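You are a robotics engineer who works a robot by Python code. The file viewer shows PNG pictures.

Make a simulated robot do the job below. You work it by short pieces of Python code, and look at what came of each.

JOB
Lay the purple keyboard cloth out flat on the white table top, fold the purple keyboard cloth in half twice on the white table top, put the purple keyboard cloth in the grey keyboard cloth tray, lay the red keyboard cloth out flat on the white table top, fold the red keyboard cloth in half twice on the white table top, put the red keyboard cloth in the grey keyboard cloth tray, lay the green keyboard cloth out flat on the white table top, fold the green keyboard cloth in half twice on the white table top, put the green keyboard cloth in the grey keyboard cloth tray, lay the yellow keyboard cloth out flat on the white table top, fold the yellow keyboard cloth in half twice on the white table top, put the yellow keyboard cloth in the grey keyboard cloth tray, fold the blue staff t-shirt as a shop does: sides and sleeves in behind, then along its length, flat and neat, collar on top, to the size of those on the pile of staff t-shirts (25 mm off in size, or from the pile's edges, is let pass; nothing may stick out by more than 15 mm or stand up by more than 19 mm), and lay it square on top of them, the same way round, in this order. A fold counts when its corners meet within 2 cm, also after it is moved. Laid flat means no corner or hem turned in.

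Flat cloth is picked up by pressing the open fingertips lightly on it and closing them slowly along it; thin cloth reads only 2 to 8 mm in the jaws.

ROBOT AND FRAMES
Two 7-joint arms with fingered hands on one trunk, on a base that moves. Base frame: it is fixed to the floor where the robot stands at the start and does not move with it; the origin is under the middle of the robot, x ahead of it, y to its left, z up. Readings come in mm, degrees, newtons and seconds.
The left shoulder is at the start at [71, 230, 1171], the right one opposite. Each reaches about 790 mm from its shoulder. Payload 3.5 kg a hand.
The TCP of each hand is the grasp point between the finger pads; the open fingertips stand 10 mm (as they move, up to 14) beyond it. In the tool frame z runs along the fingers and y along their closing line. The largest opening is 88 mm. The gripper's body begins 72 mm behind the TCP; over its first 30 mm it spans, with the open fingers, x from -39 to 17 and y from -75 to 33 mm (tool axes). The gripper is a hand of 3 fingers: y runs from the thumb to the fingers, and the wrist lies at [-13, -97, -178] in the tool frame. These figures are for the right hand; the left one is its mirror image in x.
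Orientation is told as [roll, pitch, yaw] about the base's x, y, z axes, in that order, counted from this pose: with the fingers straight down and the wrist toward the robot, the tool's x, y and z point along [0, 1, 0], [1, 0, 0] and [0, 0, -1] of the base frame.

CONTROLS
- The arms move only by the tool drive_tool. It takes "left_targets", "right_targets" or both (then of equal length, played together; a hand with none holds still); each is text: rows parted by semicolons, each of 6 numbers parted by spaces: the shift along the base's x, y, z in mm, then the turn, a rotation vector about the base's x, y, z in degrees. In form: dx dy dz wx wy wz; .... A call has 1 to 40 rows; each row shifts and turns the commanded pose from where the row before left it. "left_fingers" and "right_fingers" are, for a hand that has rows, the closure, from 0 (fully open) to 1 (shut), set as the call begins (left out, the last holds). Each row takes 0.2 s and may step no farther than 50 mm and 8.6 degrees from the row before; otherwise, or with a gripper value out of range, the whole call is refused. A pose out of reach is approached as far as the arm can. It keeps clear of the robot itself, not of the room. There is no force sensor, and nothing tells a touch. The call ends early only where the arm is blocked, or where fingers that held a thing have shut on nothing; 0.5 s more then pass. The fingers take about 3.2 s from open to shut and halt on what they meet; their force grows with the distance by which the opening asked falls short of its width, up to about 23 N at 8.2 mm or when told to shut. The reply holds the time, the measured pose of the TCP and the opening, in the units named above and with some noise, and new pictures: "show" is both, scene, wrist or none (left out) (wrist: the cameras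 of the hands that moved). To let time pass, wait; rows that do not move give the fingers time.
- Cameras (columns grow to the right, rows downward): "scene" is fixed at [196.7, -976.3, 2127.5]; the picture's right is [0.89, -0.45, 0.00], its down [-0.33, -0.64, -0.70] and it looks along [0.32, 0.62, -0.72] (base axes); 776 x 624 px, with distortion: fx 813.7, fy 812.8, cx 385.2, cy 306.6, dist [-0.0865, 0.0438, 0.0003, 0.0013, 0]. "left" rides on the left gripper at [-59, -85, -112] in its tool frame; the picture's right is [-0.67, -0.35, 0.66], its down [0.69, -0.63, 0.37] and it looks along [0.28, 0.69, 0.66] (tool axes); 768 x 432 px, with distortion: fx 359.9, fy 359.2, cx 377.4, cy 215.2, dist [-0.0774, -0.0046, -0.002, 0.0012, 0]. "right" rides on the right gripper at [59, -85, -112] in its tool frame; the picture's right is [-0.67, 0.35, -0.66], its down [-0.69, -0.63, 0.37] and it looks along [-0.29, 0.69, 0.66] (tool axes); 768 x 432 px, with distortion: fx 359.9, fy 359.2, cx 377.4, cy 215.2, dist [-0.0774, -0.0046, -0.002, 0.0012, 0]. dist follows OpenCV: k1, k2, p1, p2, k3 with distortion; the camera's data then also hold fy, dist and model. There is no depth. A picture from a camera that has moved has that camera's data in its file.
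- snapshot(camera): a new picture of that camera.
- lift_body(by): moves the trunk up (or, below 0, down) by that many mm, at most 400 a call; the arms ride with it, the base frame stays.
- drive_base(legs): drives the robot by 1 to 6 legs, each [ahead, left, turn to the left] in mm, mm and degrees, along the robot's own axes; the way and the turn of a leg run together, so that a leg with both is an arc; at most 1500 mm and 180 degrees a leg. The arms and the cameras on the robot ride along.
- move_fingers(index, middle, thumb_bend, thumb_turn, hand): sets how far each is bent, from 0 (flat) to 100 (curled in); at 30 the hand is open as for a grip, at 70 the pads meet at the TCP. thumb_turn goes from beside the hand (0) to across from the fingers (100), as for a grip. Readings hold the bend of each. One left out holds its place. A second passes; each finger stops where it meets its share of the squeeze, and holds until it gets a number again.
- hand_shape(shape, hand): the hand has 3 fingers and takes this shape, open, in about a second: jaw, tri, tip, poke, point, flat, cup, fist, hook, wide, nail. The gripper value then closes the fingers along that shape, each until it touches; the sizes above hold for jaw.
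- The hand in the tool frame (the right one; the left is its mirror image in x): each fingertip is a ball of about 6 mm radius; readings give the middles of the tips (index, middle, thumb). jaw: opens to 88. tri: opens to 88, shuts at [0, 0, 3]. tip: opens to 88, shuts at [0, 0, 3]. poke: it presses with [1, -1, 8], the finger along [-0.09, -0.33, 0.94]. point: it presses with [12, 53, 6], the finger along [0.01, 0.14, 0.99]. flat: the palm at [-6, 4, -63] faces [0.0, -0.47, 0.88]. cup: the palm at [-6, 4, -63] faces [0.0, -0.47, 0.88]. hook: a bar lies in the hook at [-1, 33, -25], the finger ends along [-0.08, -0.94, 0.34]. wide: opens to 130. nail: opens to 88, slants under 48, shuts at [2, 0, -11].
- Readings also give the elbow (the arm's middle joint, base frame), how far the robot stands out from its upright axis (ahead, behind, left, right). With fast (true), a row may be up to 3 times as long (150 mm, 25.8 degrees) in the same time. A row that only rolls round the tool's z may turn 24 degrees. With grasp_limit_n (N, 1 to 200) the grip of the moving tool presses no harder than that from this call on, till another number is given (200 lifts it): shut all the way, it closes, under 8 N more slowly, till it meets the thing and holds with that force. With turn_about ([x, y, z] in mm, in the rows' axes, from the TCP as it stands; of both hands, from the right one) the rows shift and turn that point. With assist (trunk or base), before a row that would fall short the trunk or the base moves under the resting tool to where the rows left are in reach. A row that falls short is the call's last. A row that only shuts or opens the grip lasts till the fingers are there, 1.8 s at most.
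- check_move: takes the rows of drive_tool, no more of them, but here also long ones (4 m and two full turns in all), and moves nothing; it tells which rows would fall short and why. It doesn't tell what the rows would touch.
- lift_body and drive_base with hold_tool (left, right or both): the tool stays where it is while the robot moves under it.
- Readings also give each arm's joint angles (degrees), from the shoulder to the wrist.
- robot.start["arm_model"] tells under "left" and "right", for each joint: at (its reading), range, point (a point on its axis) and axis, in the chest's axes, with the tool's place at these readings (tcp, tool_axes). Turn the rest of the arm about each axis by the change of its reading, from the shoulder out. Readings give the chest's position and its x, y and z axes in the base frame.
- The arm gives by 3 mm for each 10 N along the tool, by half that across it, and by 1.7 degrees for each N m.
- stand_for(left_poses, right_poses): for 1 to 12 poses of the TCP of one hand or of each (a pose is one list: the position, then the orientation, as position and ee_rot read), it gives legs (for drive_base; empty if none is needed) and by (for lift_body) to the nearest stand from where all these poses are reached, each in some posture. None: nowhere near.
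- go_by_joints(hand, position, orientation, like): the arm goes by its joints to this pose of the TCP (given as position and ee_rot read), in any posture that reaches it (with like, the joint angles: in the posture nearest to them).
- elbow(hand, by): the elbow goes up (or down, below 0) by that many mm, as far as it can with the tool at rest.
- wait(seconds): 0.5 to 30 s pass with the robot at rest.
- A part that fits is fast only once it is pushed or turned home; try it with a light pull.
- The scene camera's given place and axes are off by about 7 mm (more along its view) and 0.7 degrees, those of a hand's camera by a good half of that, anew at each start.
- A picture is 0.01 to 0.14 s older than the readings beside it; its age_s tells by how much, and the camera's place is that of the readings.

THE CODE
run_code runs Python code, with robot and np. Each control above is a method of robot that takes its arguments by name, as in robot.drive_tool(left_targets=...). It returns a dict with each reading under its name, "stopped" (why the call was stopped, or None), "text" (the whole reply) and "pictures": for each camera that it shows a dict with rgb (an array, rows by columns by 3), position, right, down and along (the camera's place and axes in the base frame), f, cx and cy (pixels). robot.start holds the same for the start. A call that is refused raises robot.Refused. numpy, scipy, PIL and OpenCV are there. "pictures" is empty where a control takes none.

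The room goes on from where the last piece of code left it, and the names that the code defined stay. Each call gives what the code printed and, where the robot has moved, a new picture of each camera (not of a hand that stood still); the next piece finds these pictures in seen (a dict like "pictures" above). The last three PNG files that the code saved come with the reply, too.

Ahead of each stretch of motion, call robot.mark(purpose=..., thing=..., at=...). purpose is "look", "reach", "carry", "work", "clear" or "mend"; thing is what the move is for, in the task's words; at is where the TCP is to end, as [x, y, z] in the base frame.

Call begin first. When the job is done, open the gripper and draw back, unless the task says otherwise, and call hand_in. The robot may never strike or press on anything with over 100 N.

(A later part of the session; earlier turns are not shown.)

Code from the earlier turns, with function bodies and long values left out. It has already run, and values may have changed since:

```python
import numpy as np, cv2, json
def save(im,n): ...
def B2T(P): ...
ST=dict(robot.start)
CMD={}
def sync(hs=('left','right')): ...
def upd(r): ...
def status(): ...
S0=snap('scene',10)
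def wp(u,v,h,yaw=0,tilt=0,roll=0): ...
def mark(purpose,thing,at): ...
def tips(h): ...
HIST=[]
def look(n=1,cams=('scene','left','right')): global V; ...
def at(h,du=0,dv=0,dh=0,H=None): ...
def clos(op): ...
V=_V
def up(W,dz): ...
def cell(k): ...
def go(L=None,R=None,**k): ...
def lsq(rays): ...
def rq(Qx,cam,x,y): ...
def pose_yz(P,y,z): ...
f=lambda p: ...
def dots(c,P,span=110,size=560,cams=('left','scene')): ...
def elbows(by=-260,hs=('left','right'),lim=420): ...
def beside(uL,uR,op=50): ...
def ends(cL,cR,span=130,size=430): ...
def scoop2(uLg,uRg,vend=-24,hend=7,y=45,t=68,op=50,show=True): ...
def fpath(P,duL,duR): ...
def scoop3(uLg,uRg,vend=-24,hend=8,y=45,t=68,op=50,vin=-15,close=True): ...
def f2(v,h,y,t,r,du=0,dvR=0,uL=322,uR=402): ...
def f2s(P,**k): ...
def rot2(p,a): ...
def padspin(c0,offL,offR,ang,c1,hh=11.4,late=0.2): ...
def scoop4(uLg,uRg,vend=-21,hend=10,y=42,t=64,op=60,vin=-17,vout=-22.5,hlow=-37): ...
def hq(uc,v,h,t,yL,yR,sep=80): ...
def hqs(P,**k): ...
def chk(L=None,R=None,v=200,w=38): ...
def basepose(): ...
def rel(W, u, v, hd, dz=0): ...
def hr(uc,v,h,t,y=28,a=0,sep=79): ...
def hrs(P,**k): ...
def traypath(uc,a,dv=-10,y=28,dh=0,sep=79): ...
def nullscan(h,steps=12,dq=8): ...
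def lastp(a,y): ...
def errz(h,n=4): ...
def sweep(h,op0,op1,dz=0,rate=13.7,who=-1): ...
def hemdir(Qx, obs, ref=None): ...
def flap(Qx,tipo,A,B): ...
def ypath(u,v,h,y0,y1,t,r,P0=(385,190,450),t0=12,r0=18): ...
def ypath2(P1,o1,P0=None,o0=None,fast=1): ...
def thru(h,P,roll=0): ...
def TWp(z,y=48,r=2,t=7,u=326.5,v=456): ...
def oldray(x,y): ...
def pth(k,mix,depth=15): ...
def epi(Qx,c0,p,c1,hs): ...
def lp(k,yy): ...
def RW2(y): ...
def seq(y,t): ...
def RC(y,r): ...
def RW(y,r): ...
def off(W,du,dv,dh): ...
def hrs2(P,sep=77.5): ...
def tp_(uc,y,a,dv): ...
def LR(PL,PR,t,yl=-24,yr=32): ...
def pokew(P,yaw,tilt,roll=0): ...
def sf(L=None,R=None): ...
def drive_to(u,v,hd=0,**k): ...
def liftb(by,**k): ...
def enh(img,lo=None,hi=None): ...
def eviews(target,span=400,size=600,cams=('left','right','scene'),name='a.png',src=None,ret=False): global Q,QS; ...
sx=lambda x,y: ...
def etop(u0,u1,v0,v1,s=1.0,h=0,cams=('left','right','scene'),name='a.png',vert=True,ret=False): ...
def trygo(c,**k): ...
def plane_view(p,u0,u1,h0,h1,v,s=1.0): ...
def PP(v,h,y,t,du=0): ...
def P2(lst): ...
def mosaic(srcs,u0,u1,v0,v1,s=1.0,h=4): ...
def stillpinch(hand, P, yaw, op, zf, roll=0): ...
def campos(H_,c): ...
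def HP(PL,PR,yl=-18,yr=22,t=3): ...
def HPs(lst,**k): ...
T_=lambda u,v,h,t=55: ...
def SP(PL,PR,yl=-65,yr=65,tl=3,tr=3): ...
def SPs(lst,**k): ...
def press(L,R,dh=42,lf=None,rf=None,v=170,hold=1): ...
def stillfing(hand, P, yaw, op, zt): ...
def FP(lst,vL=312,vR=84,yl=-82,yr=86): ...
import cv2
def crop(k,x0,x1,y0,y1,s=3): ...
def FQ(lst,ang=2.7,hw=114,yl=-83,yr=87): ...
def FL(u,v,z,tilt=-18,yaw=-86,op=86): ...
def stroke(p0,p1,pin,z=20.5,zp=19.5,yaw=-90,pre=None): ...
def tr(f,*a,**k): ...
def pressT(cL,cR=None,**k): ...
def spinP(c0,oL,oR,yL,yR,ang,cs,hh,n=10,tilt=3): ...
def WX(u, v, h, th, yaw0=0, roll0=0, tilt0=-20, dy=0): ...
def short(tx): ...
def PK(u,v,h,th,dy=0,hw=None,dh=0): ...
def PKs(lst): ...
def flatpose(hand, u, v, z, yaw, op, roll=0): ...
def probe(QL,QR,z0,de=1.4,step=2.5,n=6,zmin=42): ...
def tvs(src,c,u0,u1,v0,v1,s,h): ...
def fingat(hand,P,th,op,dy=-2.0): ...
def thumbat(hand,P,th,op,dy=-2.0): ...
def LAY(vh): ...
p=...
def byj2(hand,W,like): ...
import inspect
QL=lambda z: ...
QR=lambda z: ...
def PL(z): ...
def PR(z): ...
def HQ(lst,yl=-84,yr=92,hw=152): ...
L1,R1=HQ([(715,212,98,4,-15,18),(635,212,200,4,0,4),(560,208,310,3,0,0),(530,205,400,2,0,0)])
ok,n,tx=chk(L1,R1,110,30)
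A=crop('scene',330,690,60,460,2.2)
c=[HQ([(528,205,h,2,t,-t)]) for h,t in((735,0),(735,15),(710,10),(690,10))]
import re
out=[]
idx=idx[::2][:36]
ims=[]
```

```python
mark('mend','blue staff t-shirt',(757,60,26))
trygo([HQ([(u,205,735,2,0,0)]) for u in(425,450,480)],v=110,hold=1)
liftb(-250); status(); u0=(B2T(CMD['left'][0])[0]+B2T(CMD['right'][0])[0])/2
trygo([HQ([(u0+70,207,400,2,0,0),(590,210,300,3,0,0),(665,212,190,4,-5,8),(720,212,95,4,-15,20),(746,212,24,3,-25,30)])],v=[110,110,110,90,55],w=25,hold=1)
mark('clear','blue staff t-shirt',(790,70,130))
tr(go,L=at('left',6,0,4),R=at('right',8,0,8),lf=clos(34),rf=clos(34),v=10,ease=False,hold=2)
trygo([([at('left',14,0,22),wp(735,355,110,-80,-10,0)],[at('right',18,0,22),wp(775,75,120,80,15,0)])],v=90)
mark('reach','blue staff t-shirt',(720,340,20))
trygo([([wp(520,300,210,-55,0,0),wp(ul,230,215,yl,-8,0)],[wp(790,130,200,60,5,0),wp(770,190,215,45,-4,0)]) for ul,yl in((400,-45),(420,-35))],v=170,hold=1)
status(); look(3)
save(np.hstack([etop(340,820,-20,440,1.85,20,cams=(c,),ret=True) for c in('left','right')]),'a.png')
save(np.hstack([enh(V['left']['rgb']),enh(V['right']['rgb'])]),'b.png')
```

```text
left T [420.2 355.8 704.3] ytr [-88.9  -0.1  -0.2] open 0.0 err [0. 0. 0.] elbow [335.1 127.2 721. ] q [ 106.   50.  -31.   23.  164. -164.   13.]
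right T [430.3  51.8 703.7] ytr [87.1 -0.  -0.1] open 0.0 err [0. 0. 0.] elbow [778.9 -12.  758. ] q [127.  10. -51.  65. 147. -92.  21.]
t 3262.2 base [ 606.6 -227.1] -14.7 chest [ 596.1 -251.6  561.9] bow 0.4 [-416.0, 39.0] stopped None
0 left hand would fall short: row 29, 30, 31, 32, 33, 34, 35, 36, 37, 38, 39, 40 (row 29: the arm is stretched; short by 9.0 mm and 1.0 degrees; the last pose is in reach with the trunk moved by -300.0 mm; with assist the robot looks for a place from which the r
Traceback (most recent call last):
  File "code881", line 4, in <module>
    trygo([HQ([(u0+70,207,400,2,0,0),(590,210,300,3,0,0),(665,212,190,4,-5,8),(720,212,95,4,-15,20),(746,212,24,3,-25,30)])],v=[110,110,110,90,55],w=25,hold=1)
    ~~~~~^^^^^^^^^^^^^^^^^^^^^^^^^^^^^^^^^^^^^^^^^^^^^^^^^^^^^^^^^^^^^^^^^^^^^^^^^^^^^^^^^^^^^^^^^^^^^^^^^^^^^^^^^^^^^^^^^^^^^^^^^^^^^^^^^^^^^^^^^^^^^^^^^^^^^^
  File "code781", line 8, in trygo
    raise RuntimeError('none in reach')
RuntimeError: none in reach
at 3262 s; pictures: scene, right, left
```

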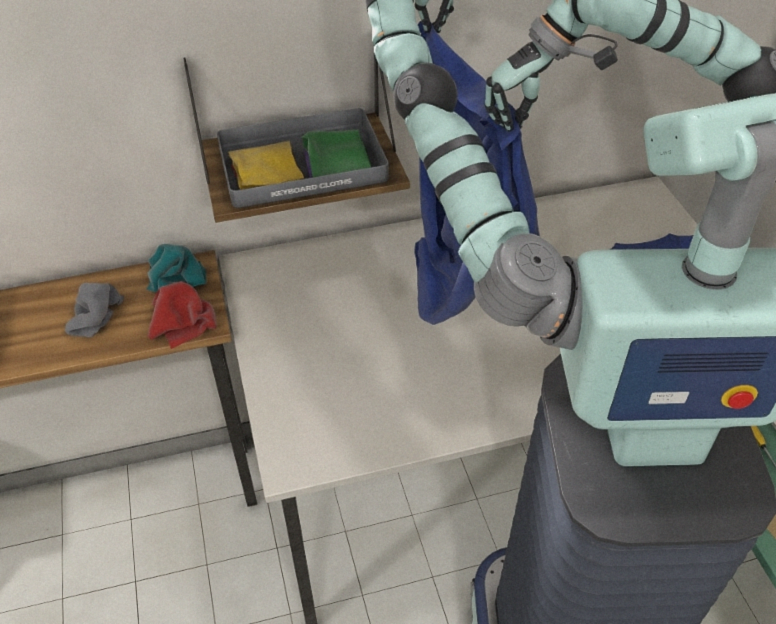

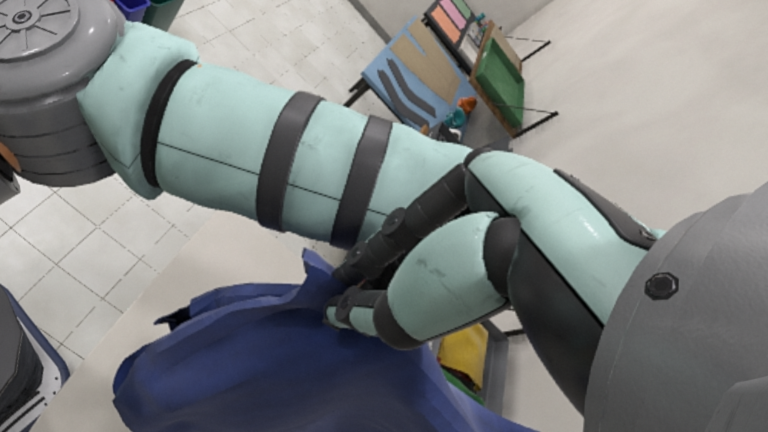

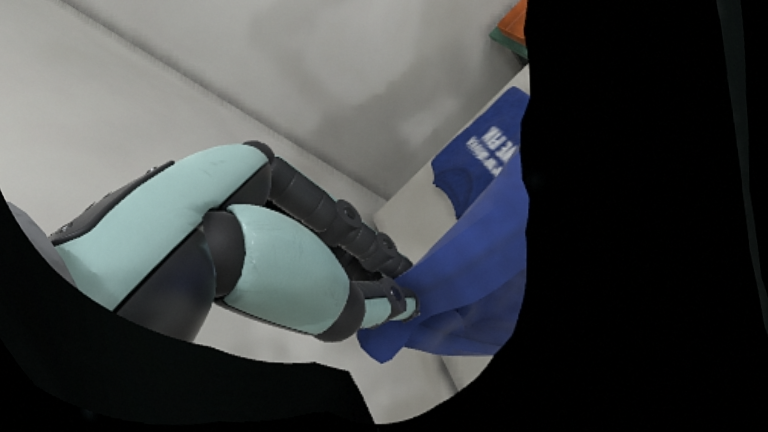

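```python
trygo([HQ([(450,203,610,2,6,0),(440,205,490,2,4,0)])],v=110); status()
r=liftb(-217,hold_tool='both'); status()
if ST['chest position'][2]>2000 if 'chest position' in ST else False: pass
P=HQ([(505,207,400,2,0,0),(590,210,300,3,0,0),(665,212,190,4,-5,8),(720,212,95,4,-15,20),(746,212,24,3,-25,30)])
trygo([P],v=[110,110,110,90,55],w=25,hold=1)
mark('clear','blue staff t-shirt',(790,70,130))
tr(go,L=at('left',6,0,4),R=at('right',8,0,8),lf=clos(34),rf=clos(34),v=10,ease=False,hold=2)
trygo([([at('left',10,0,22),wp(735,350,110,-80,-10,0)],[at('right',18,0,22),wp(775,75,120,80,15,0)]),([at('left',0,0,22),wp(715,340,110,-75,-5,0)],[at('right',18,0,22),wp(775,85,110,80,15,0)])],v=90)
mark('reach','blue staff t-shirt',(720,340,20))
trygo([([wp(520,300,210,-55,0,0),wp(ul,240,215,yl,-8,0)],[wp(790,130,200,60,5,0),wp(770,190,215,45,-4,0)]) for ul,yl in((400,-45),(430,-35),(460,-35))],v=170,hold=1)
status(); look(3)
save(np.hstack([etop(340,820,-20,440,1.85,20,cams=(c,),ret=True) for c in('left','right')]),'a.png')
save(np.hstack([enh(V['left']['rgb']),enh(V['right']['rgb'])]),'b.png')
```

```text
left T [434.5 357.8 488.9] ytr [-89.1   4.4   0.1] open 0.0 err [-0.2  0.9 -1.1] elbow [259.9 129.9 510. ] q [  58.   50.   -7.   70.  137. -130.   -4.]
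right T [445.2  53.4 489.9] ytr [87.1 -0.2  0. ] open 0.0 err [-0.1  0.3 -0.1] elbow [829.1  41.4 639. ] q [103.  10. -65.  95. 115. -69.  25.]
t 3267.7 base [ 606.6 -227.2] -14.7 chest [ 596.  -251.1  561.7] bow 0.4 [-416.0, 39.0] stopped None
left T [434.5 357.6 490.9] ytr [-89.1   4.4   0.2] open 0.0 err [0. 0. 0.] elbow [266.5 161.9 468. ] q [  86.   62.  -20.   60.  160. -142.   13.]
right T [445.2  53.4 490.9] ytr [87.1 -0.1 -0.1] open 0.0 err [0. 0. 0.] elbow [813.8  36.2 574. ] q [126.  14. -53.  83. 137. -84.  28.]
t 3270.9 base [ 606.6 -227.2] -14.7 chest [ 603.7 -223.2  405.1] bow 5.9 [-261.0, 194.0] stopped None
0 left hand would fall short: row 28, 29, 30, 31 (row 28: the arm is stretched; short by 5.0 mm and 0.0 degrees; the last pose is in reach with the trunk moved by -150.0 mm; with assist the robot looks for a place from which the rows are in reach)
Traceback (most recent call last):
  File "code882", line 5, in <module>
    trygo([P],v=[110,110,110,90,55],w=25,hold=1)
    ~~~~~^^^^^^^^^^^^^^^^^^^^^^^^^^^^^^^^^^^^^^^
  File "code781", line 8, in trygo
    raise RuntimeError('none in reach')
RuntimeError: none in reach
at 3271 s; pictures: scene, right, left
```

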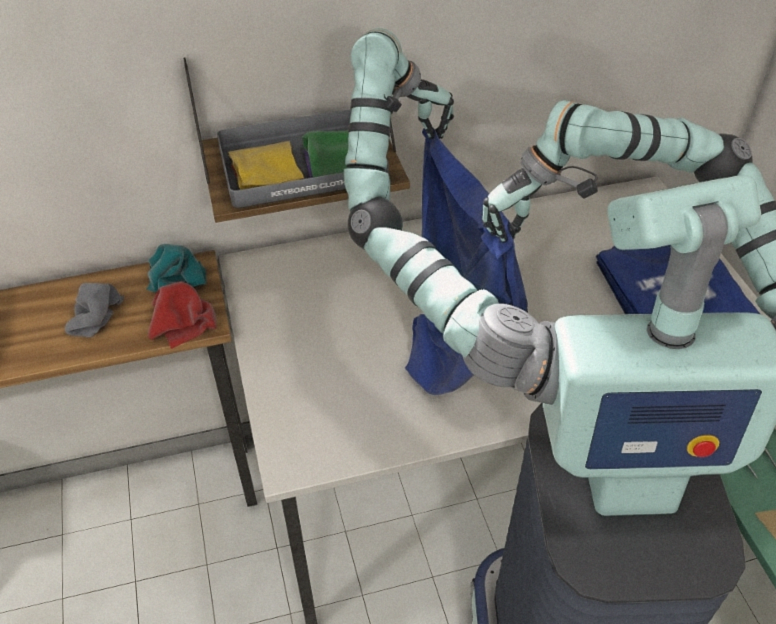

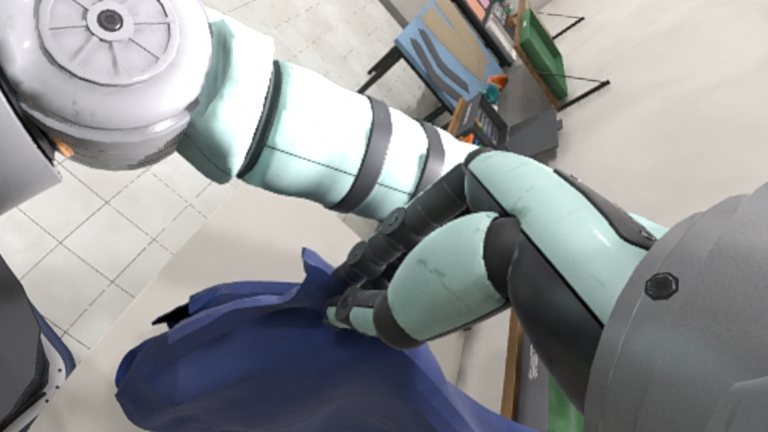

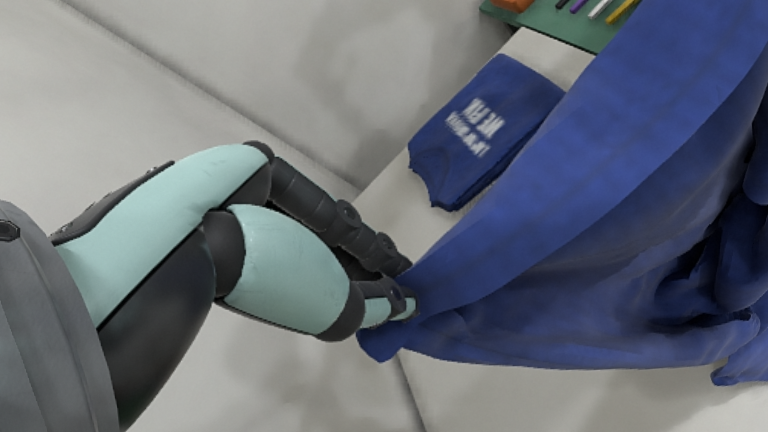

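```python
trygo([HQ([(505,207,400,2,0,0),(590,210,300,3,0,0),(640,212,235,3,-3,4)])],v=110,w=25)
liftb(-65); status()
trygo([HQ([(715,vv,95,4,t*.6,20),(744,vv,24,3,t,30)]) for vv,t in((212,-25),(205,-18),(195,-10),(180,0))],v=[90,55],w=25,hold=1)
mark('clear','blue staff t-shirt',(790,70,130))
tr(go,L=at('left',4,0,4),R=at('right',8,0,8),lf=clos(34),rf=clos(34),v=10,ease=False,hold=2)
tr(trygo,[([at('left',8,0,22),wp(735,345,110,-80,-10,0)],[at('right',18,0,22),wp(775,75,120,80,15,0)]),([at('left',0,0,22),wp(715,335,110,-75,-5,0)],[at('right',18,0,22),wp(775,85,110,80,15,0)]),([at('left',0,0,70)],[at('right',10,0,70)])],v=90)
mark('reach','blue staff t-shirt',(720,340,20))
tr(trygo,[([wp(520,300,210,-55,0,0),wp(ul,vl,215,yl,-8,0)],[wp(790,130,200,60,5,0),wp(770,vr,215,45,-4,0)]) for ul,vl,yl,vr in((400,240,-45,190),(430,250,-35,210),(460,270,-35,230))],v=170,hold=1)
status(); look(3)
save(np.hstack([etop(340,820,-20,440,1.85,20,cams=(c,),ret=True) for c in('left','right')]),'a.png')
save(np.hstack([enh(V['left']['rgb']),enh(V['right']['rgb'])]),'b.png')
```

```text
left T [631.8 363.3 169.3] ytr [-88.   -3.4   0.1] open 0.0 err [0. 0. 0.] elbow [331.3 199.  265. ] q [ 71.  44. -36.  83. 115. -97.   0.]
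right T [647.4  60.  170.4] ytr [87.6  4.1  0.2] open 0.0 err [0. 0. 0.] elbow [1042.3   32.8  337. ] q [ 88.  48. -69. 134. 103. -59.  18.]
t 3277.6 base [ 606.6 -227.1] -14.7 chest [ 611.5 -200.3  336.4] bow 10.4 [-196.0, 259.0] stopped None
left T [401.  240.4 214.3] ytr [-45.   -8.   -0.1] open 35.0 err [ 1.   0.4 -0.7] elbow [135.3   2.7 458. ] q [ 28. 115. -15. 129. 122. -57.  25.]
right T [770.8 190.2 213.2] ytr [45.  -4.  -0.4] open 34.4 err [ 0.8  0.2 -1.8] elbow [1083.7  -13.7  393. ] q [ 95.  62. -69. 120. 106. -70.  42.]
t 3290.9 base [ 606.5 -227.2] -14.7 chest [ 610.9 -201.4  336.3] bow 10.4 [-196.0, 259.0] stopped None
at 3291 s; pictures: scene, right, left, a.png, b.png
```

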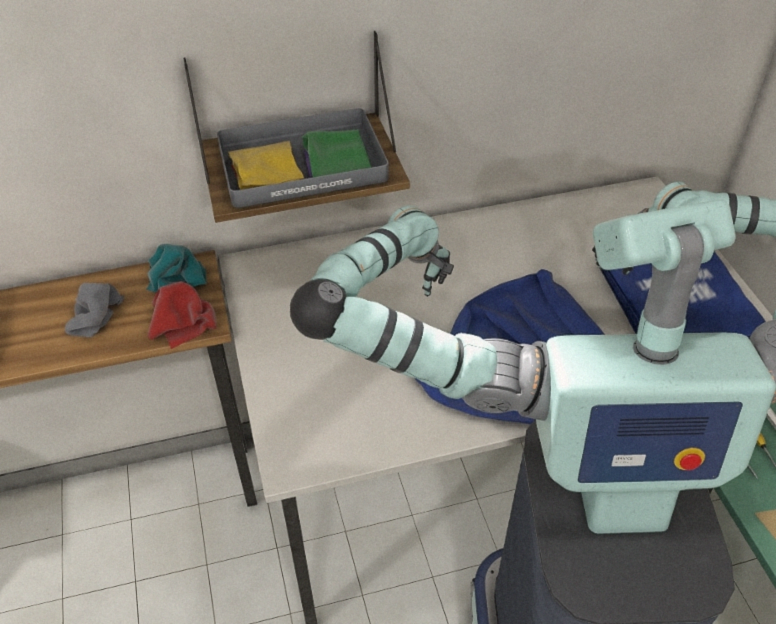

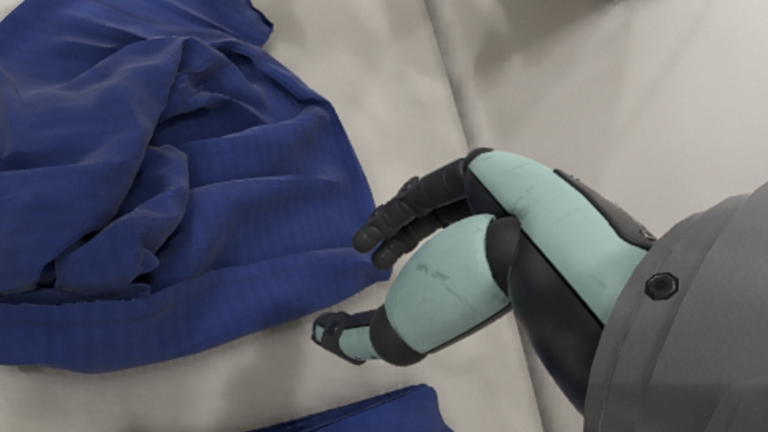

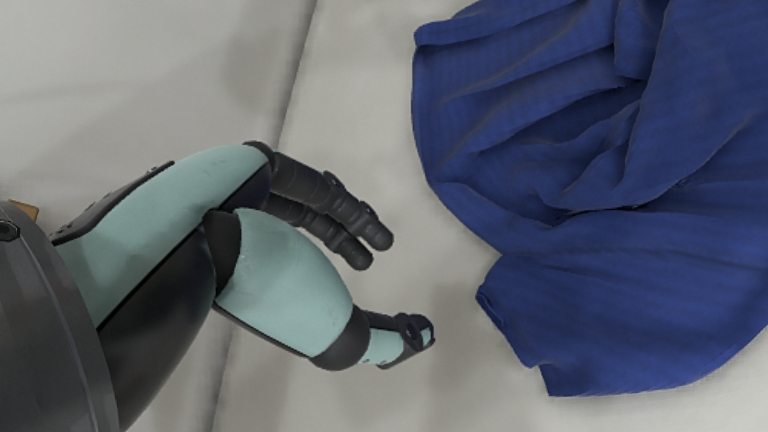

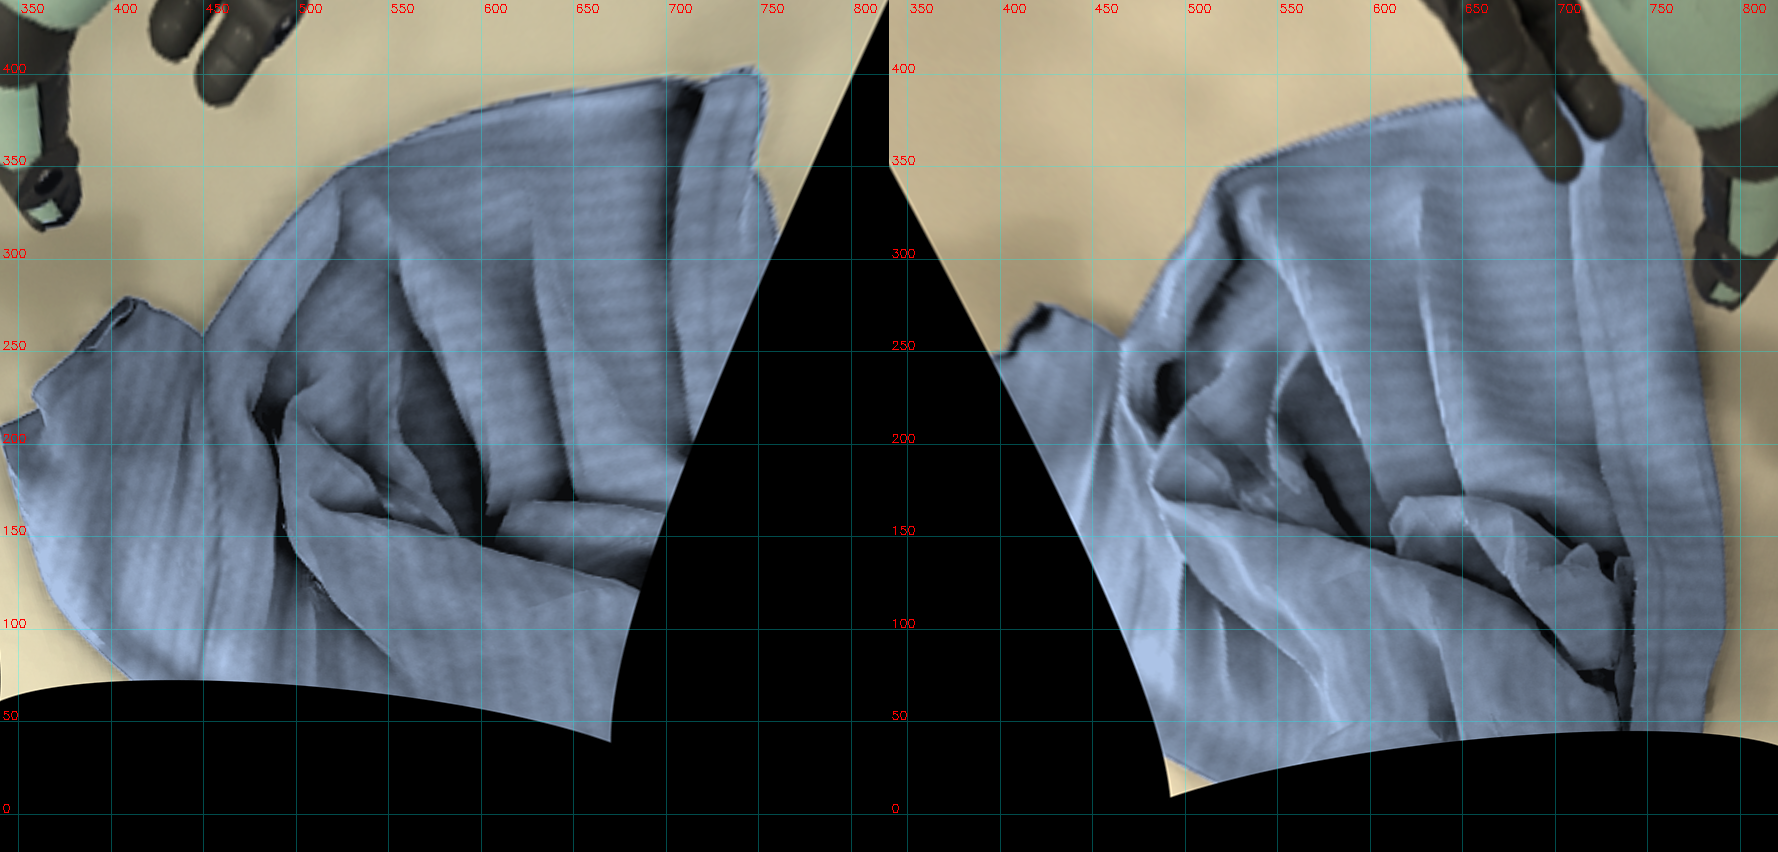

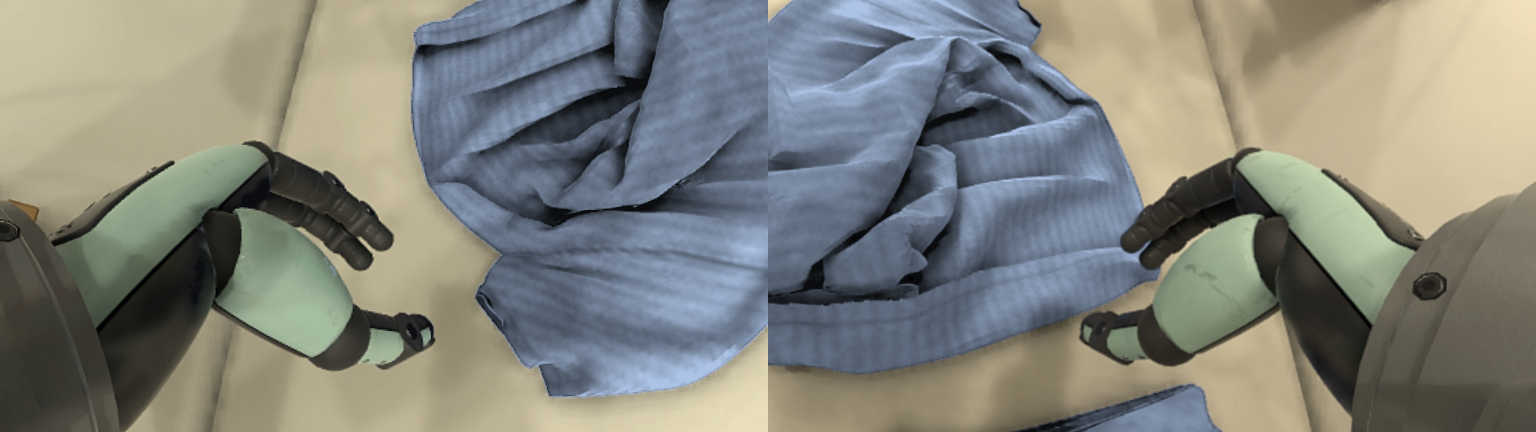

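```python
print(inspect.currentframe().f_code.co_filename)
a=tvs(HIST[683],'scene',20,860,-120,520,1.05,4); b=tvs(HIST[667],'scene',20,860,-40,600,1.05,4)
save(np.hstack([a,b]),'a.png')
g=V['left']['rgb'][0:420,390:768].astype(float); g=np.clip((g/255)**0.6*255*1.5,0,255).astype(np.uint8)
g=cv2.resize(g,None,fx=2.6,fy=2.6,interpolation=cv2.INTER_CUBIC)
save(np.hstack([g,cv2.resize(crop('scene',400,620,260,440,4),(800,int(800*180/220)))[:,:800] if False else g[:, :1]*0]),'b.png')
etop(280,820,-30,440,2.0,15,cams=('scene',),name='c.png')
```

```text
code884
at 3291 s; pictures: a.png, b.png, c.png
```

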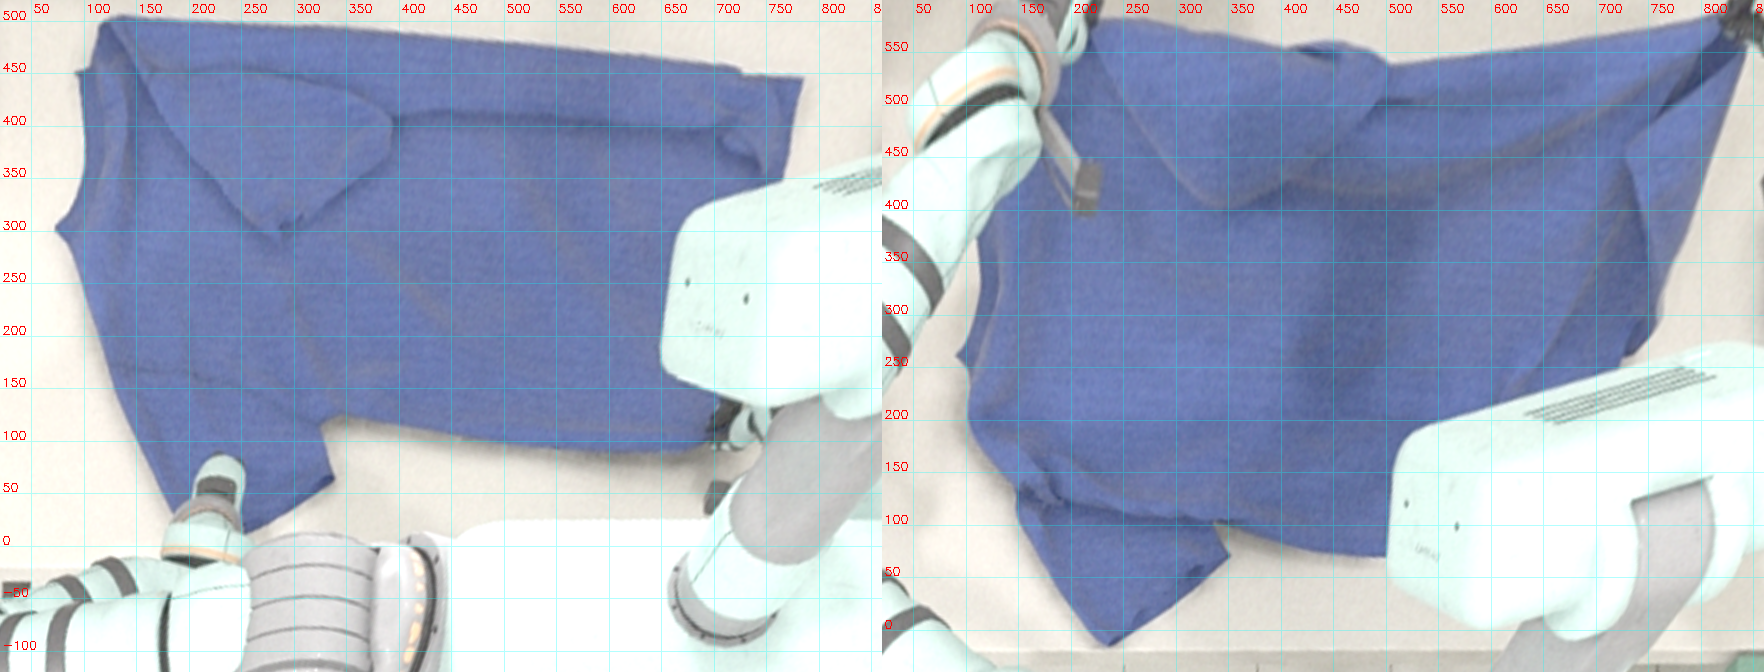

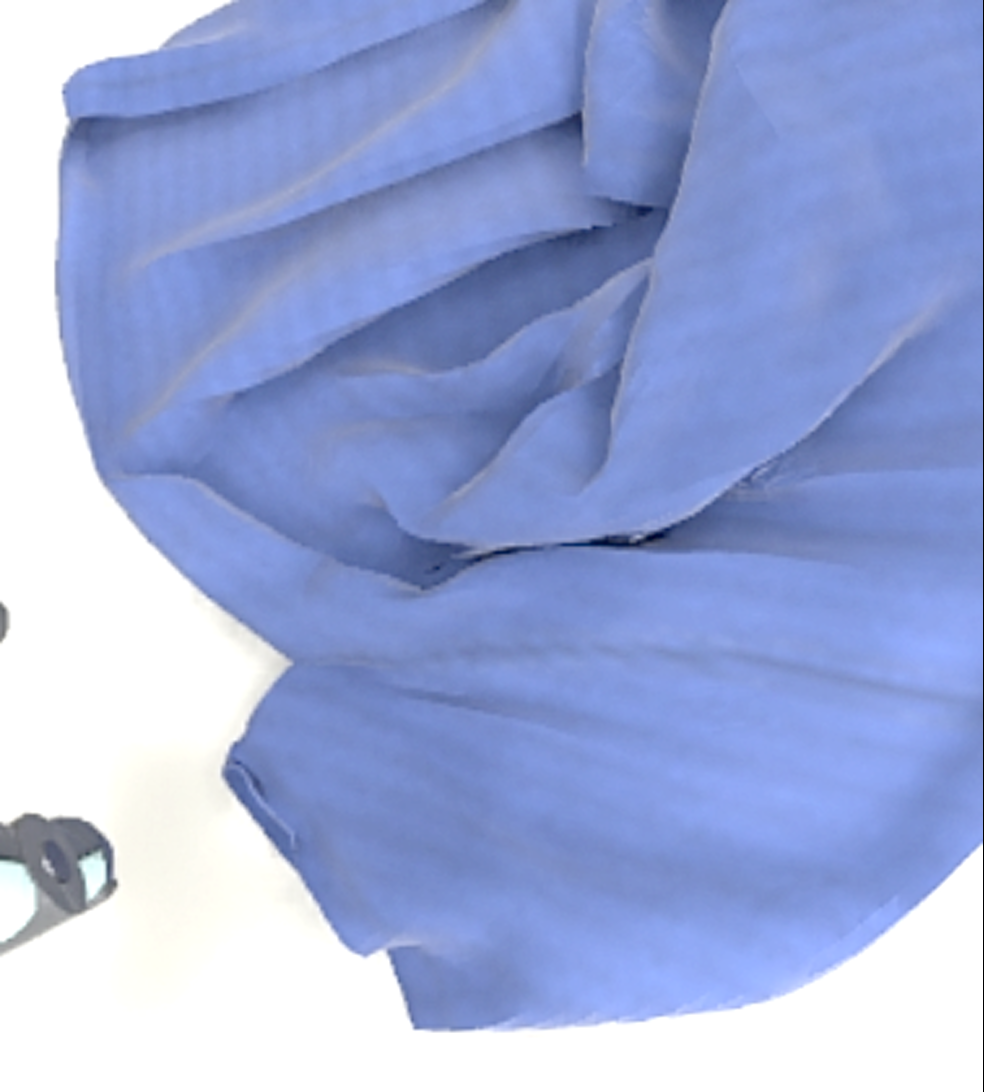

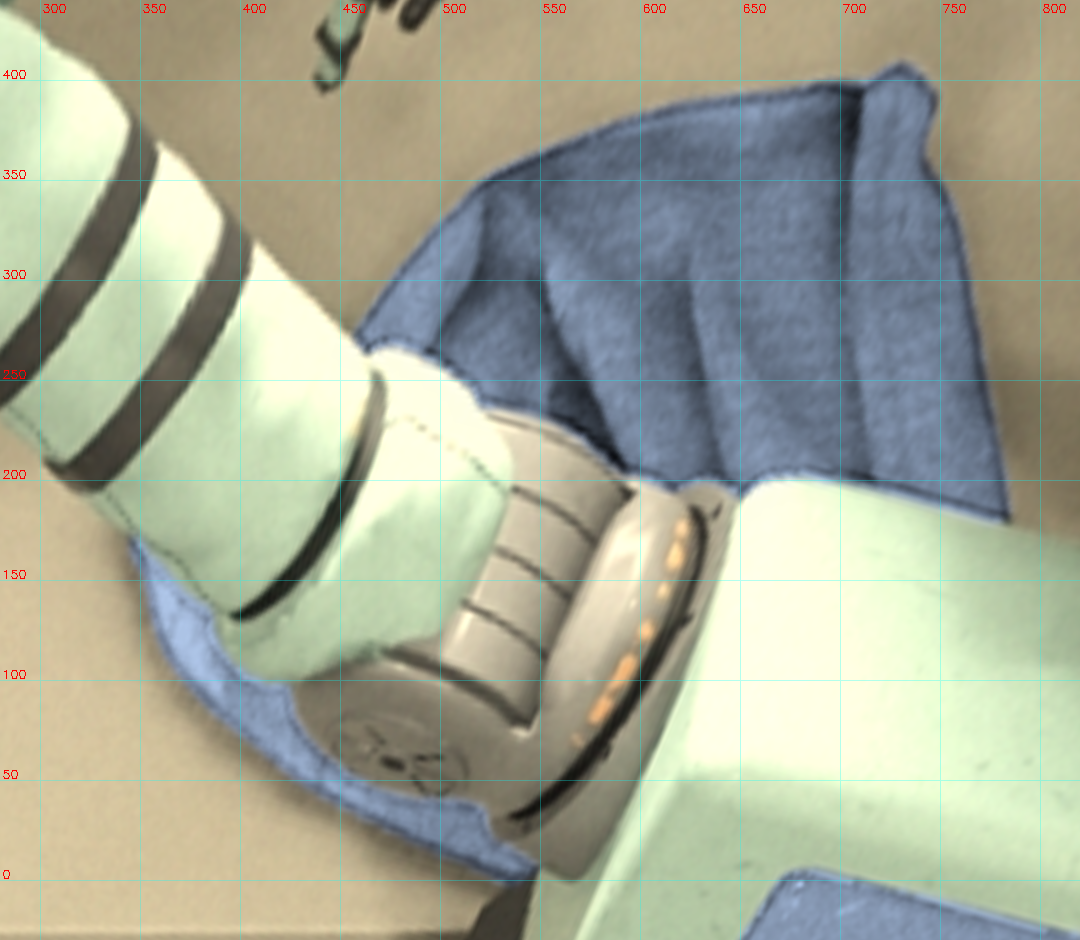

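```python
mark('mend','blue staff t-shirt',(715,380,16))
drive_to(502,-208,0,turn_first=False); status()
tr(trygo,[([wp(340,175,140,-25,-4,0),wp(366,160,65,-12,2,0)],[wp(680,320,160,65,0,0),wp(712,376,75,y,2,0)]) for y in(82,70)],lf=clos(34),rf=clos(40),v=150,w=40,hold=1)
status(); look(3)
save(np.hstack([eviews((365,175,6),span=200,size=750,cams=('left',),ret=True),eviews((720,375,14),span=170,size=750,cams=('right',),ret=True)]),'a.png')
save(np.hstack([etop(290,470,80,290,3.6,5,cams=('left',),ret=True),etop(620,800,250,460,3.6,14,cams=('right',),ret=True)]),'b.png')
```

```text
left T [189.  193.8 213.8] ytr [-30.7  -8.   -0.3] open 34.9 err [0. 0. 0.] elbow [  -9.1 -103.   459. ] q [ 28. 116. -15. 129. 122. -56.  24.]
right T [559.6 237.2 213.3] ytr [59.4 -4.  -0.2] open 34.4 err [0. 0. 0.] elbow [914.3 117.5 393. ] q [ 95.  62. -69. 120. 107. -70.  42.]
t 3293.2 base [ 499.8 -208.7] -0.2 chest [ 501.6 -181.8  336.2] bow 10.4 [-195.0, 260.0] stopped None
0 left hand would fall short: row 10, 11 (row 10: joint 1, 2 at its end (1 is at the shoulder); short by 24.0 mm and 4.0 degrees; the last pose is in reach with the trunk moved by 50.0 mm; with assist the robot looks for a place from which the rows are in reach)
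1 left hand would fall short: row 10, 11 (row 10: joint 1, 2 at its end (1 is at the shoulder); short by 24.0 mm and 4.0 degrees; the last pose is in reach with the trunk moved by 50.0 mm; with assist the robot looks for a place from which the rows are in reach)
EXC none in reach
left T [189.  193.8 213.8] ytr [-30.7  -8.   -0.3] open 34.9 err [0. 0. 0.] elbow [  -9.1 -103.   459. ] q [ 28. 116. -15. 129. 122. -56.  24.]
right T [559.6 237.2 213.3] ytr [59.4 -4.  -0.2] open 34.4 err [0. 0. 0.] elbow [914.3 117.5 393. ] q [ 95.  62. -69. 120. 107. -70.  42.]
t 3293.2 base [ 499.8 -208.7] -0.2 chest [ 501.6 -181.8  336.2] bow 10.4 [-195.0, 260.0] stopped None
at 3293 s; pictures: scene, right, left, a.png, b.png
```

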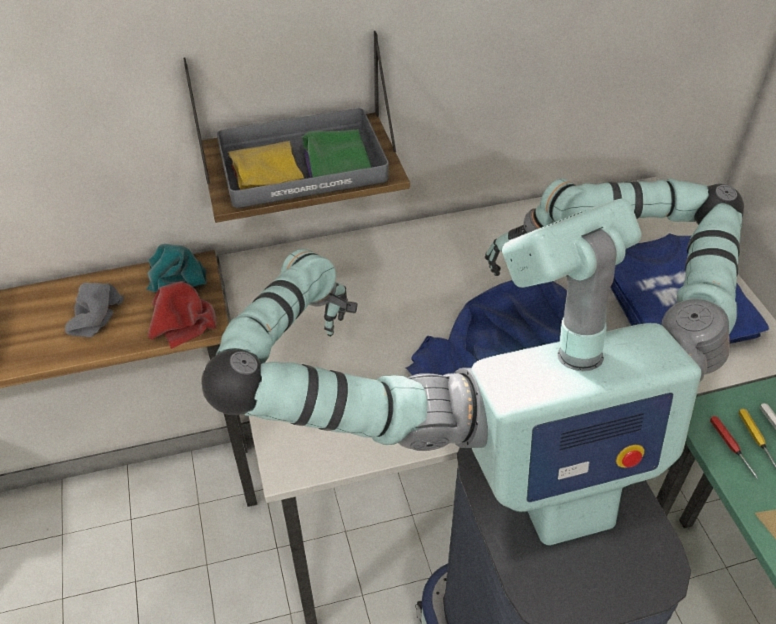

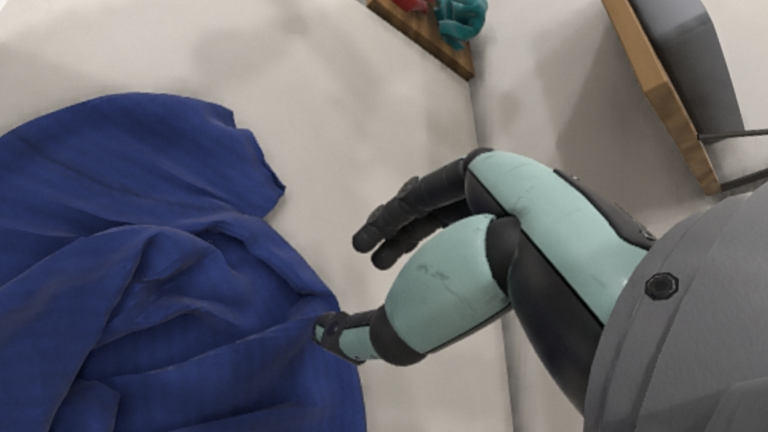

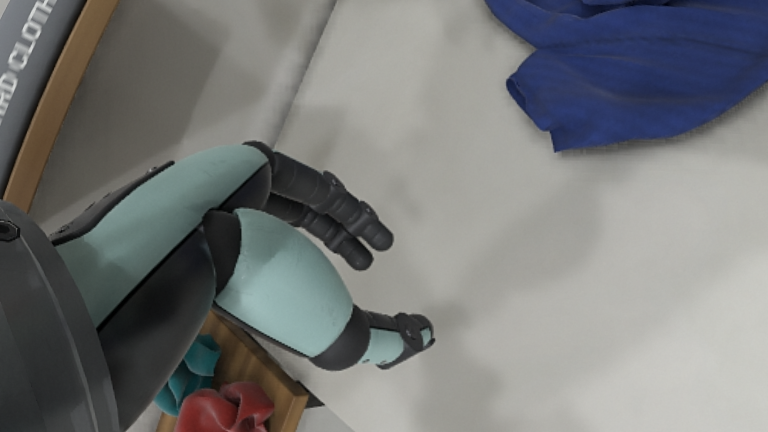

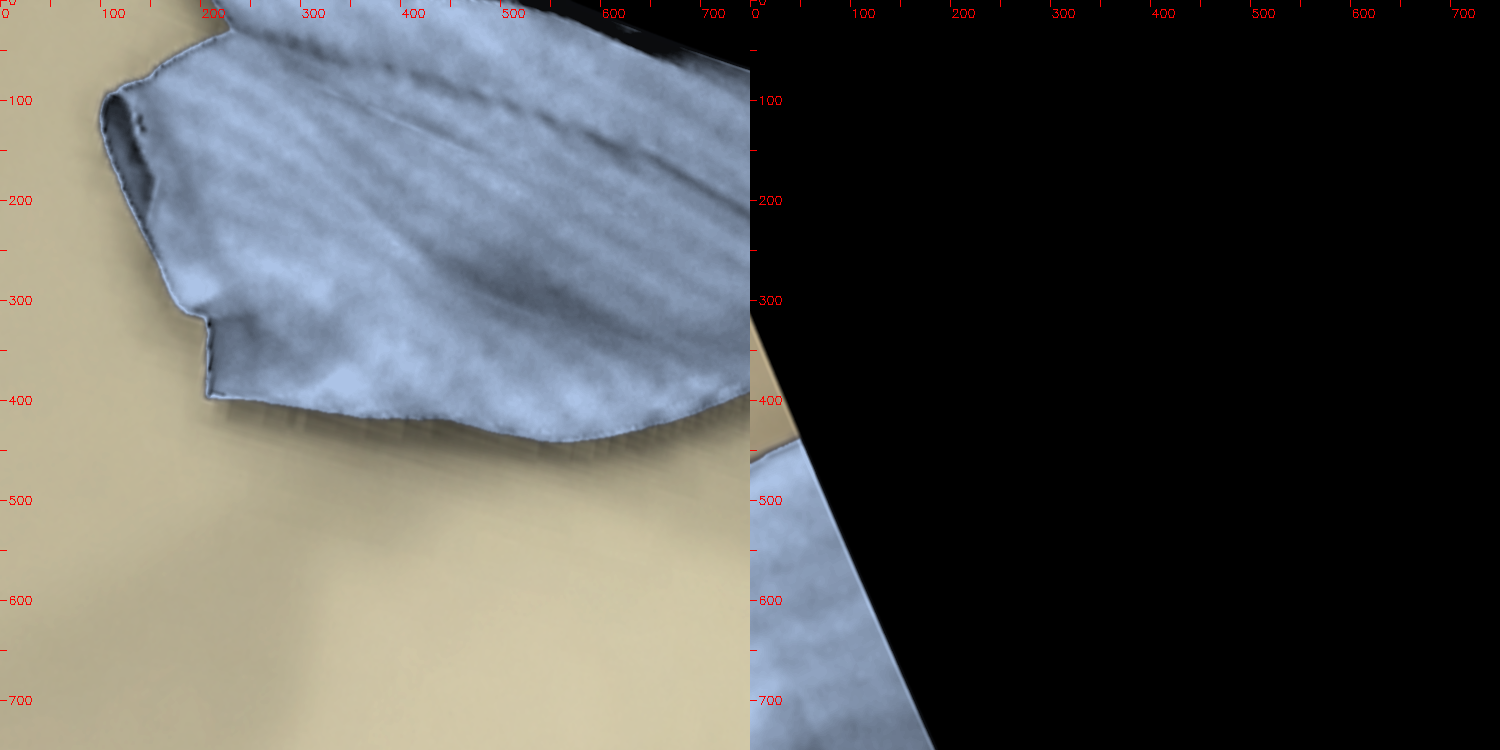

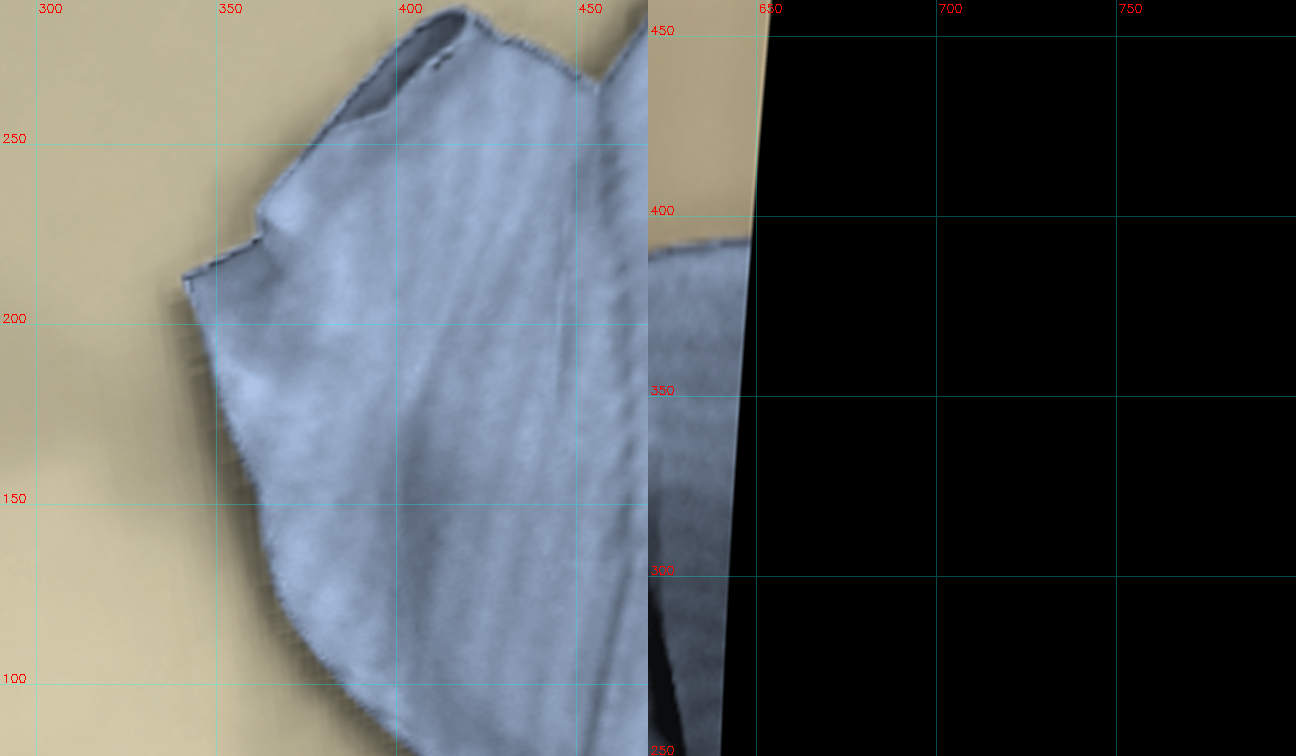

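```python
r=robot.elbow(hand='left',by=-170.0); upd(r); sync(); status()
c=[]
for yl in(-4,-18):
    GL0,GL1,_=stillpinch('left',(375,146,7.4),yl,34,7.8)
    for y in(82,70):
        L_=[wp(330,185,130,-22,-4,0),up(GL0,50),up(GL0,10)]; R_=[wp(660,310,170,62,0,0),wp(705,368,100,y-5,2,0),wp(712,376,72,y,2,0)]
        ok,n,tx=chk(L_+[GL0,GL1],R_+[R_[-1]]*2,150,40); print(yl,y,ok,short(tx))
        if ok: break
    if ok: break
if ok: tr(go,L=L_,R=R_,lf=clos(34),rf=clos(40),v=[170,130,60],w=40,hold=1)
status(); print(tips('left')); look(3)
save(np.hstack([eviews((370,170,6),span=160,size=750,cams=('left',),ret=True),eviews((720,375,14),span=170,size=750,cams=('right',),ret=True)]),'a.png')
save(np.hstack([etop(620,800,250,460,3.6,h,cams=('right',),ret=True) for h in(14,)]+[etop(620,800,250,460,3.6,14,cams=('scene',),ret=True)]),'b.png')
```

```text
left T [188.9 192.6 213.8] ytr [-30.8  -8.   -0.3] open 34.9 err [0. 0. 0.] elbow [ -16.6 -101.5  444. ] q [ 62. 112. -48. 131. 120. -61.  27.]
right T [560.  236.9 213.3] ytr [59.3 -4.  -0.2] open 34.4 err [0. 0. 0.] elbow [914.5 116.5 393. ] q [ 95.  62. -69. 120. 106. -70.  42.]
t 3294.4 base [ 499.8 -208.7] -0.2 chest [ 501.7 -182.3  336.5] bow 10.4 [-195.0, 260.0] stopped None
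-4 82 True every row is in reach
left T [376.4 170.2  20.5] ytr [-3.7  2.6 -0.1] open 35.0 err [-0.3  0.8  0.6] elbow [150.5 -79.9  55. ] q [  16.   26.  -34.  139.   39. -120.   84.]
right T [711.6 376.4  72.2] ytr [82.2  2.1  0.2] open 39.0 err [-0.4  0.4  0.2] elbow [921.7 106.7 275. ] q [ 70.  55. -57.  70. 135. -77. -42.]
t 3298.4 base [ 499.8 -208.7] -0.2 chest [ 503.1 -181.8  336.4] bow 10.4 [-195.0, 260.0] stopped None
[[382.6 192.1  18.5]
 [368.9 193.3  18.3]
 [374.5 146.3  16.5]]
at 3300 s; pictures: scene, right, left, a.png, b.png
```

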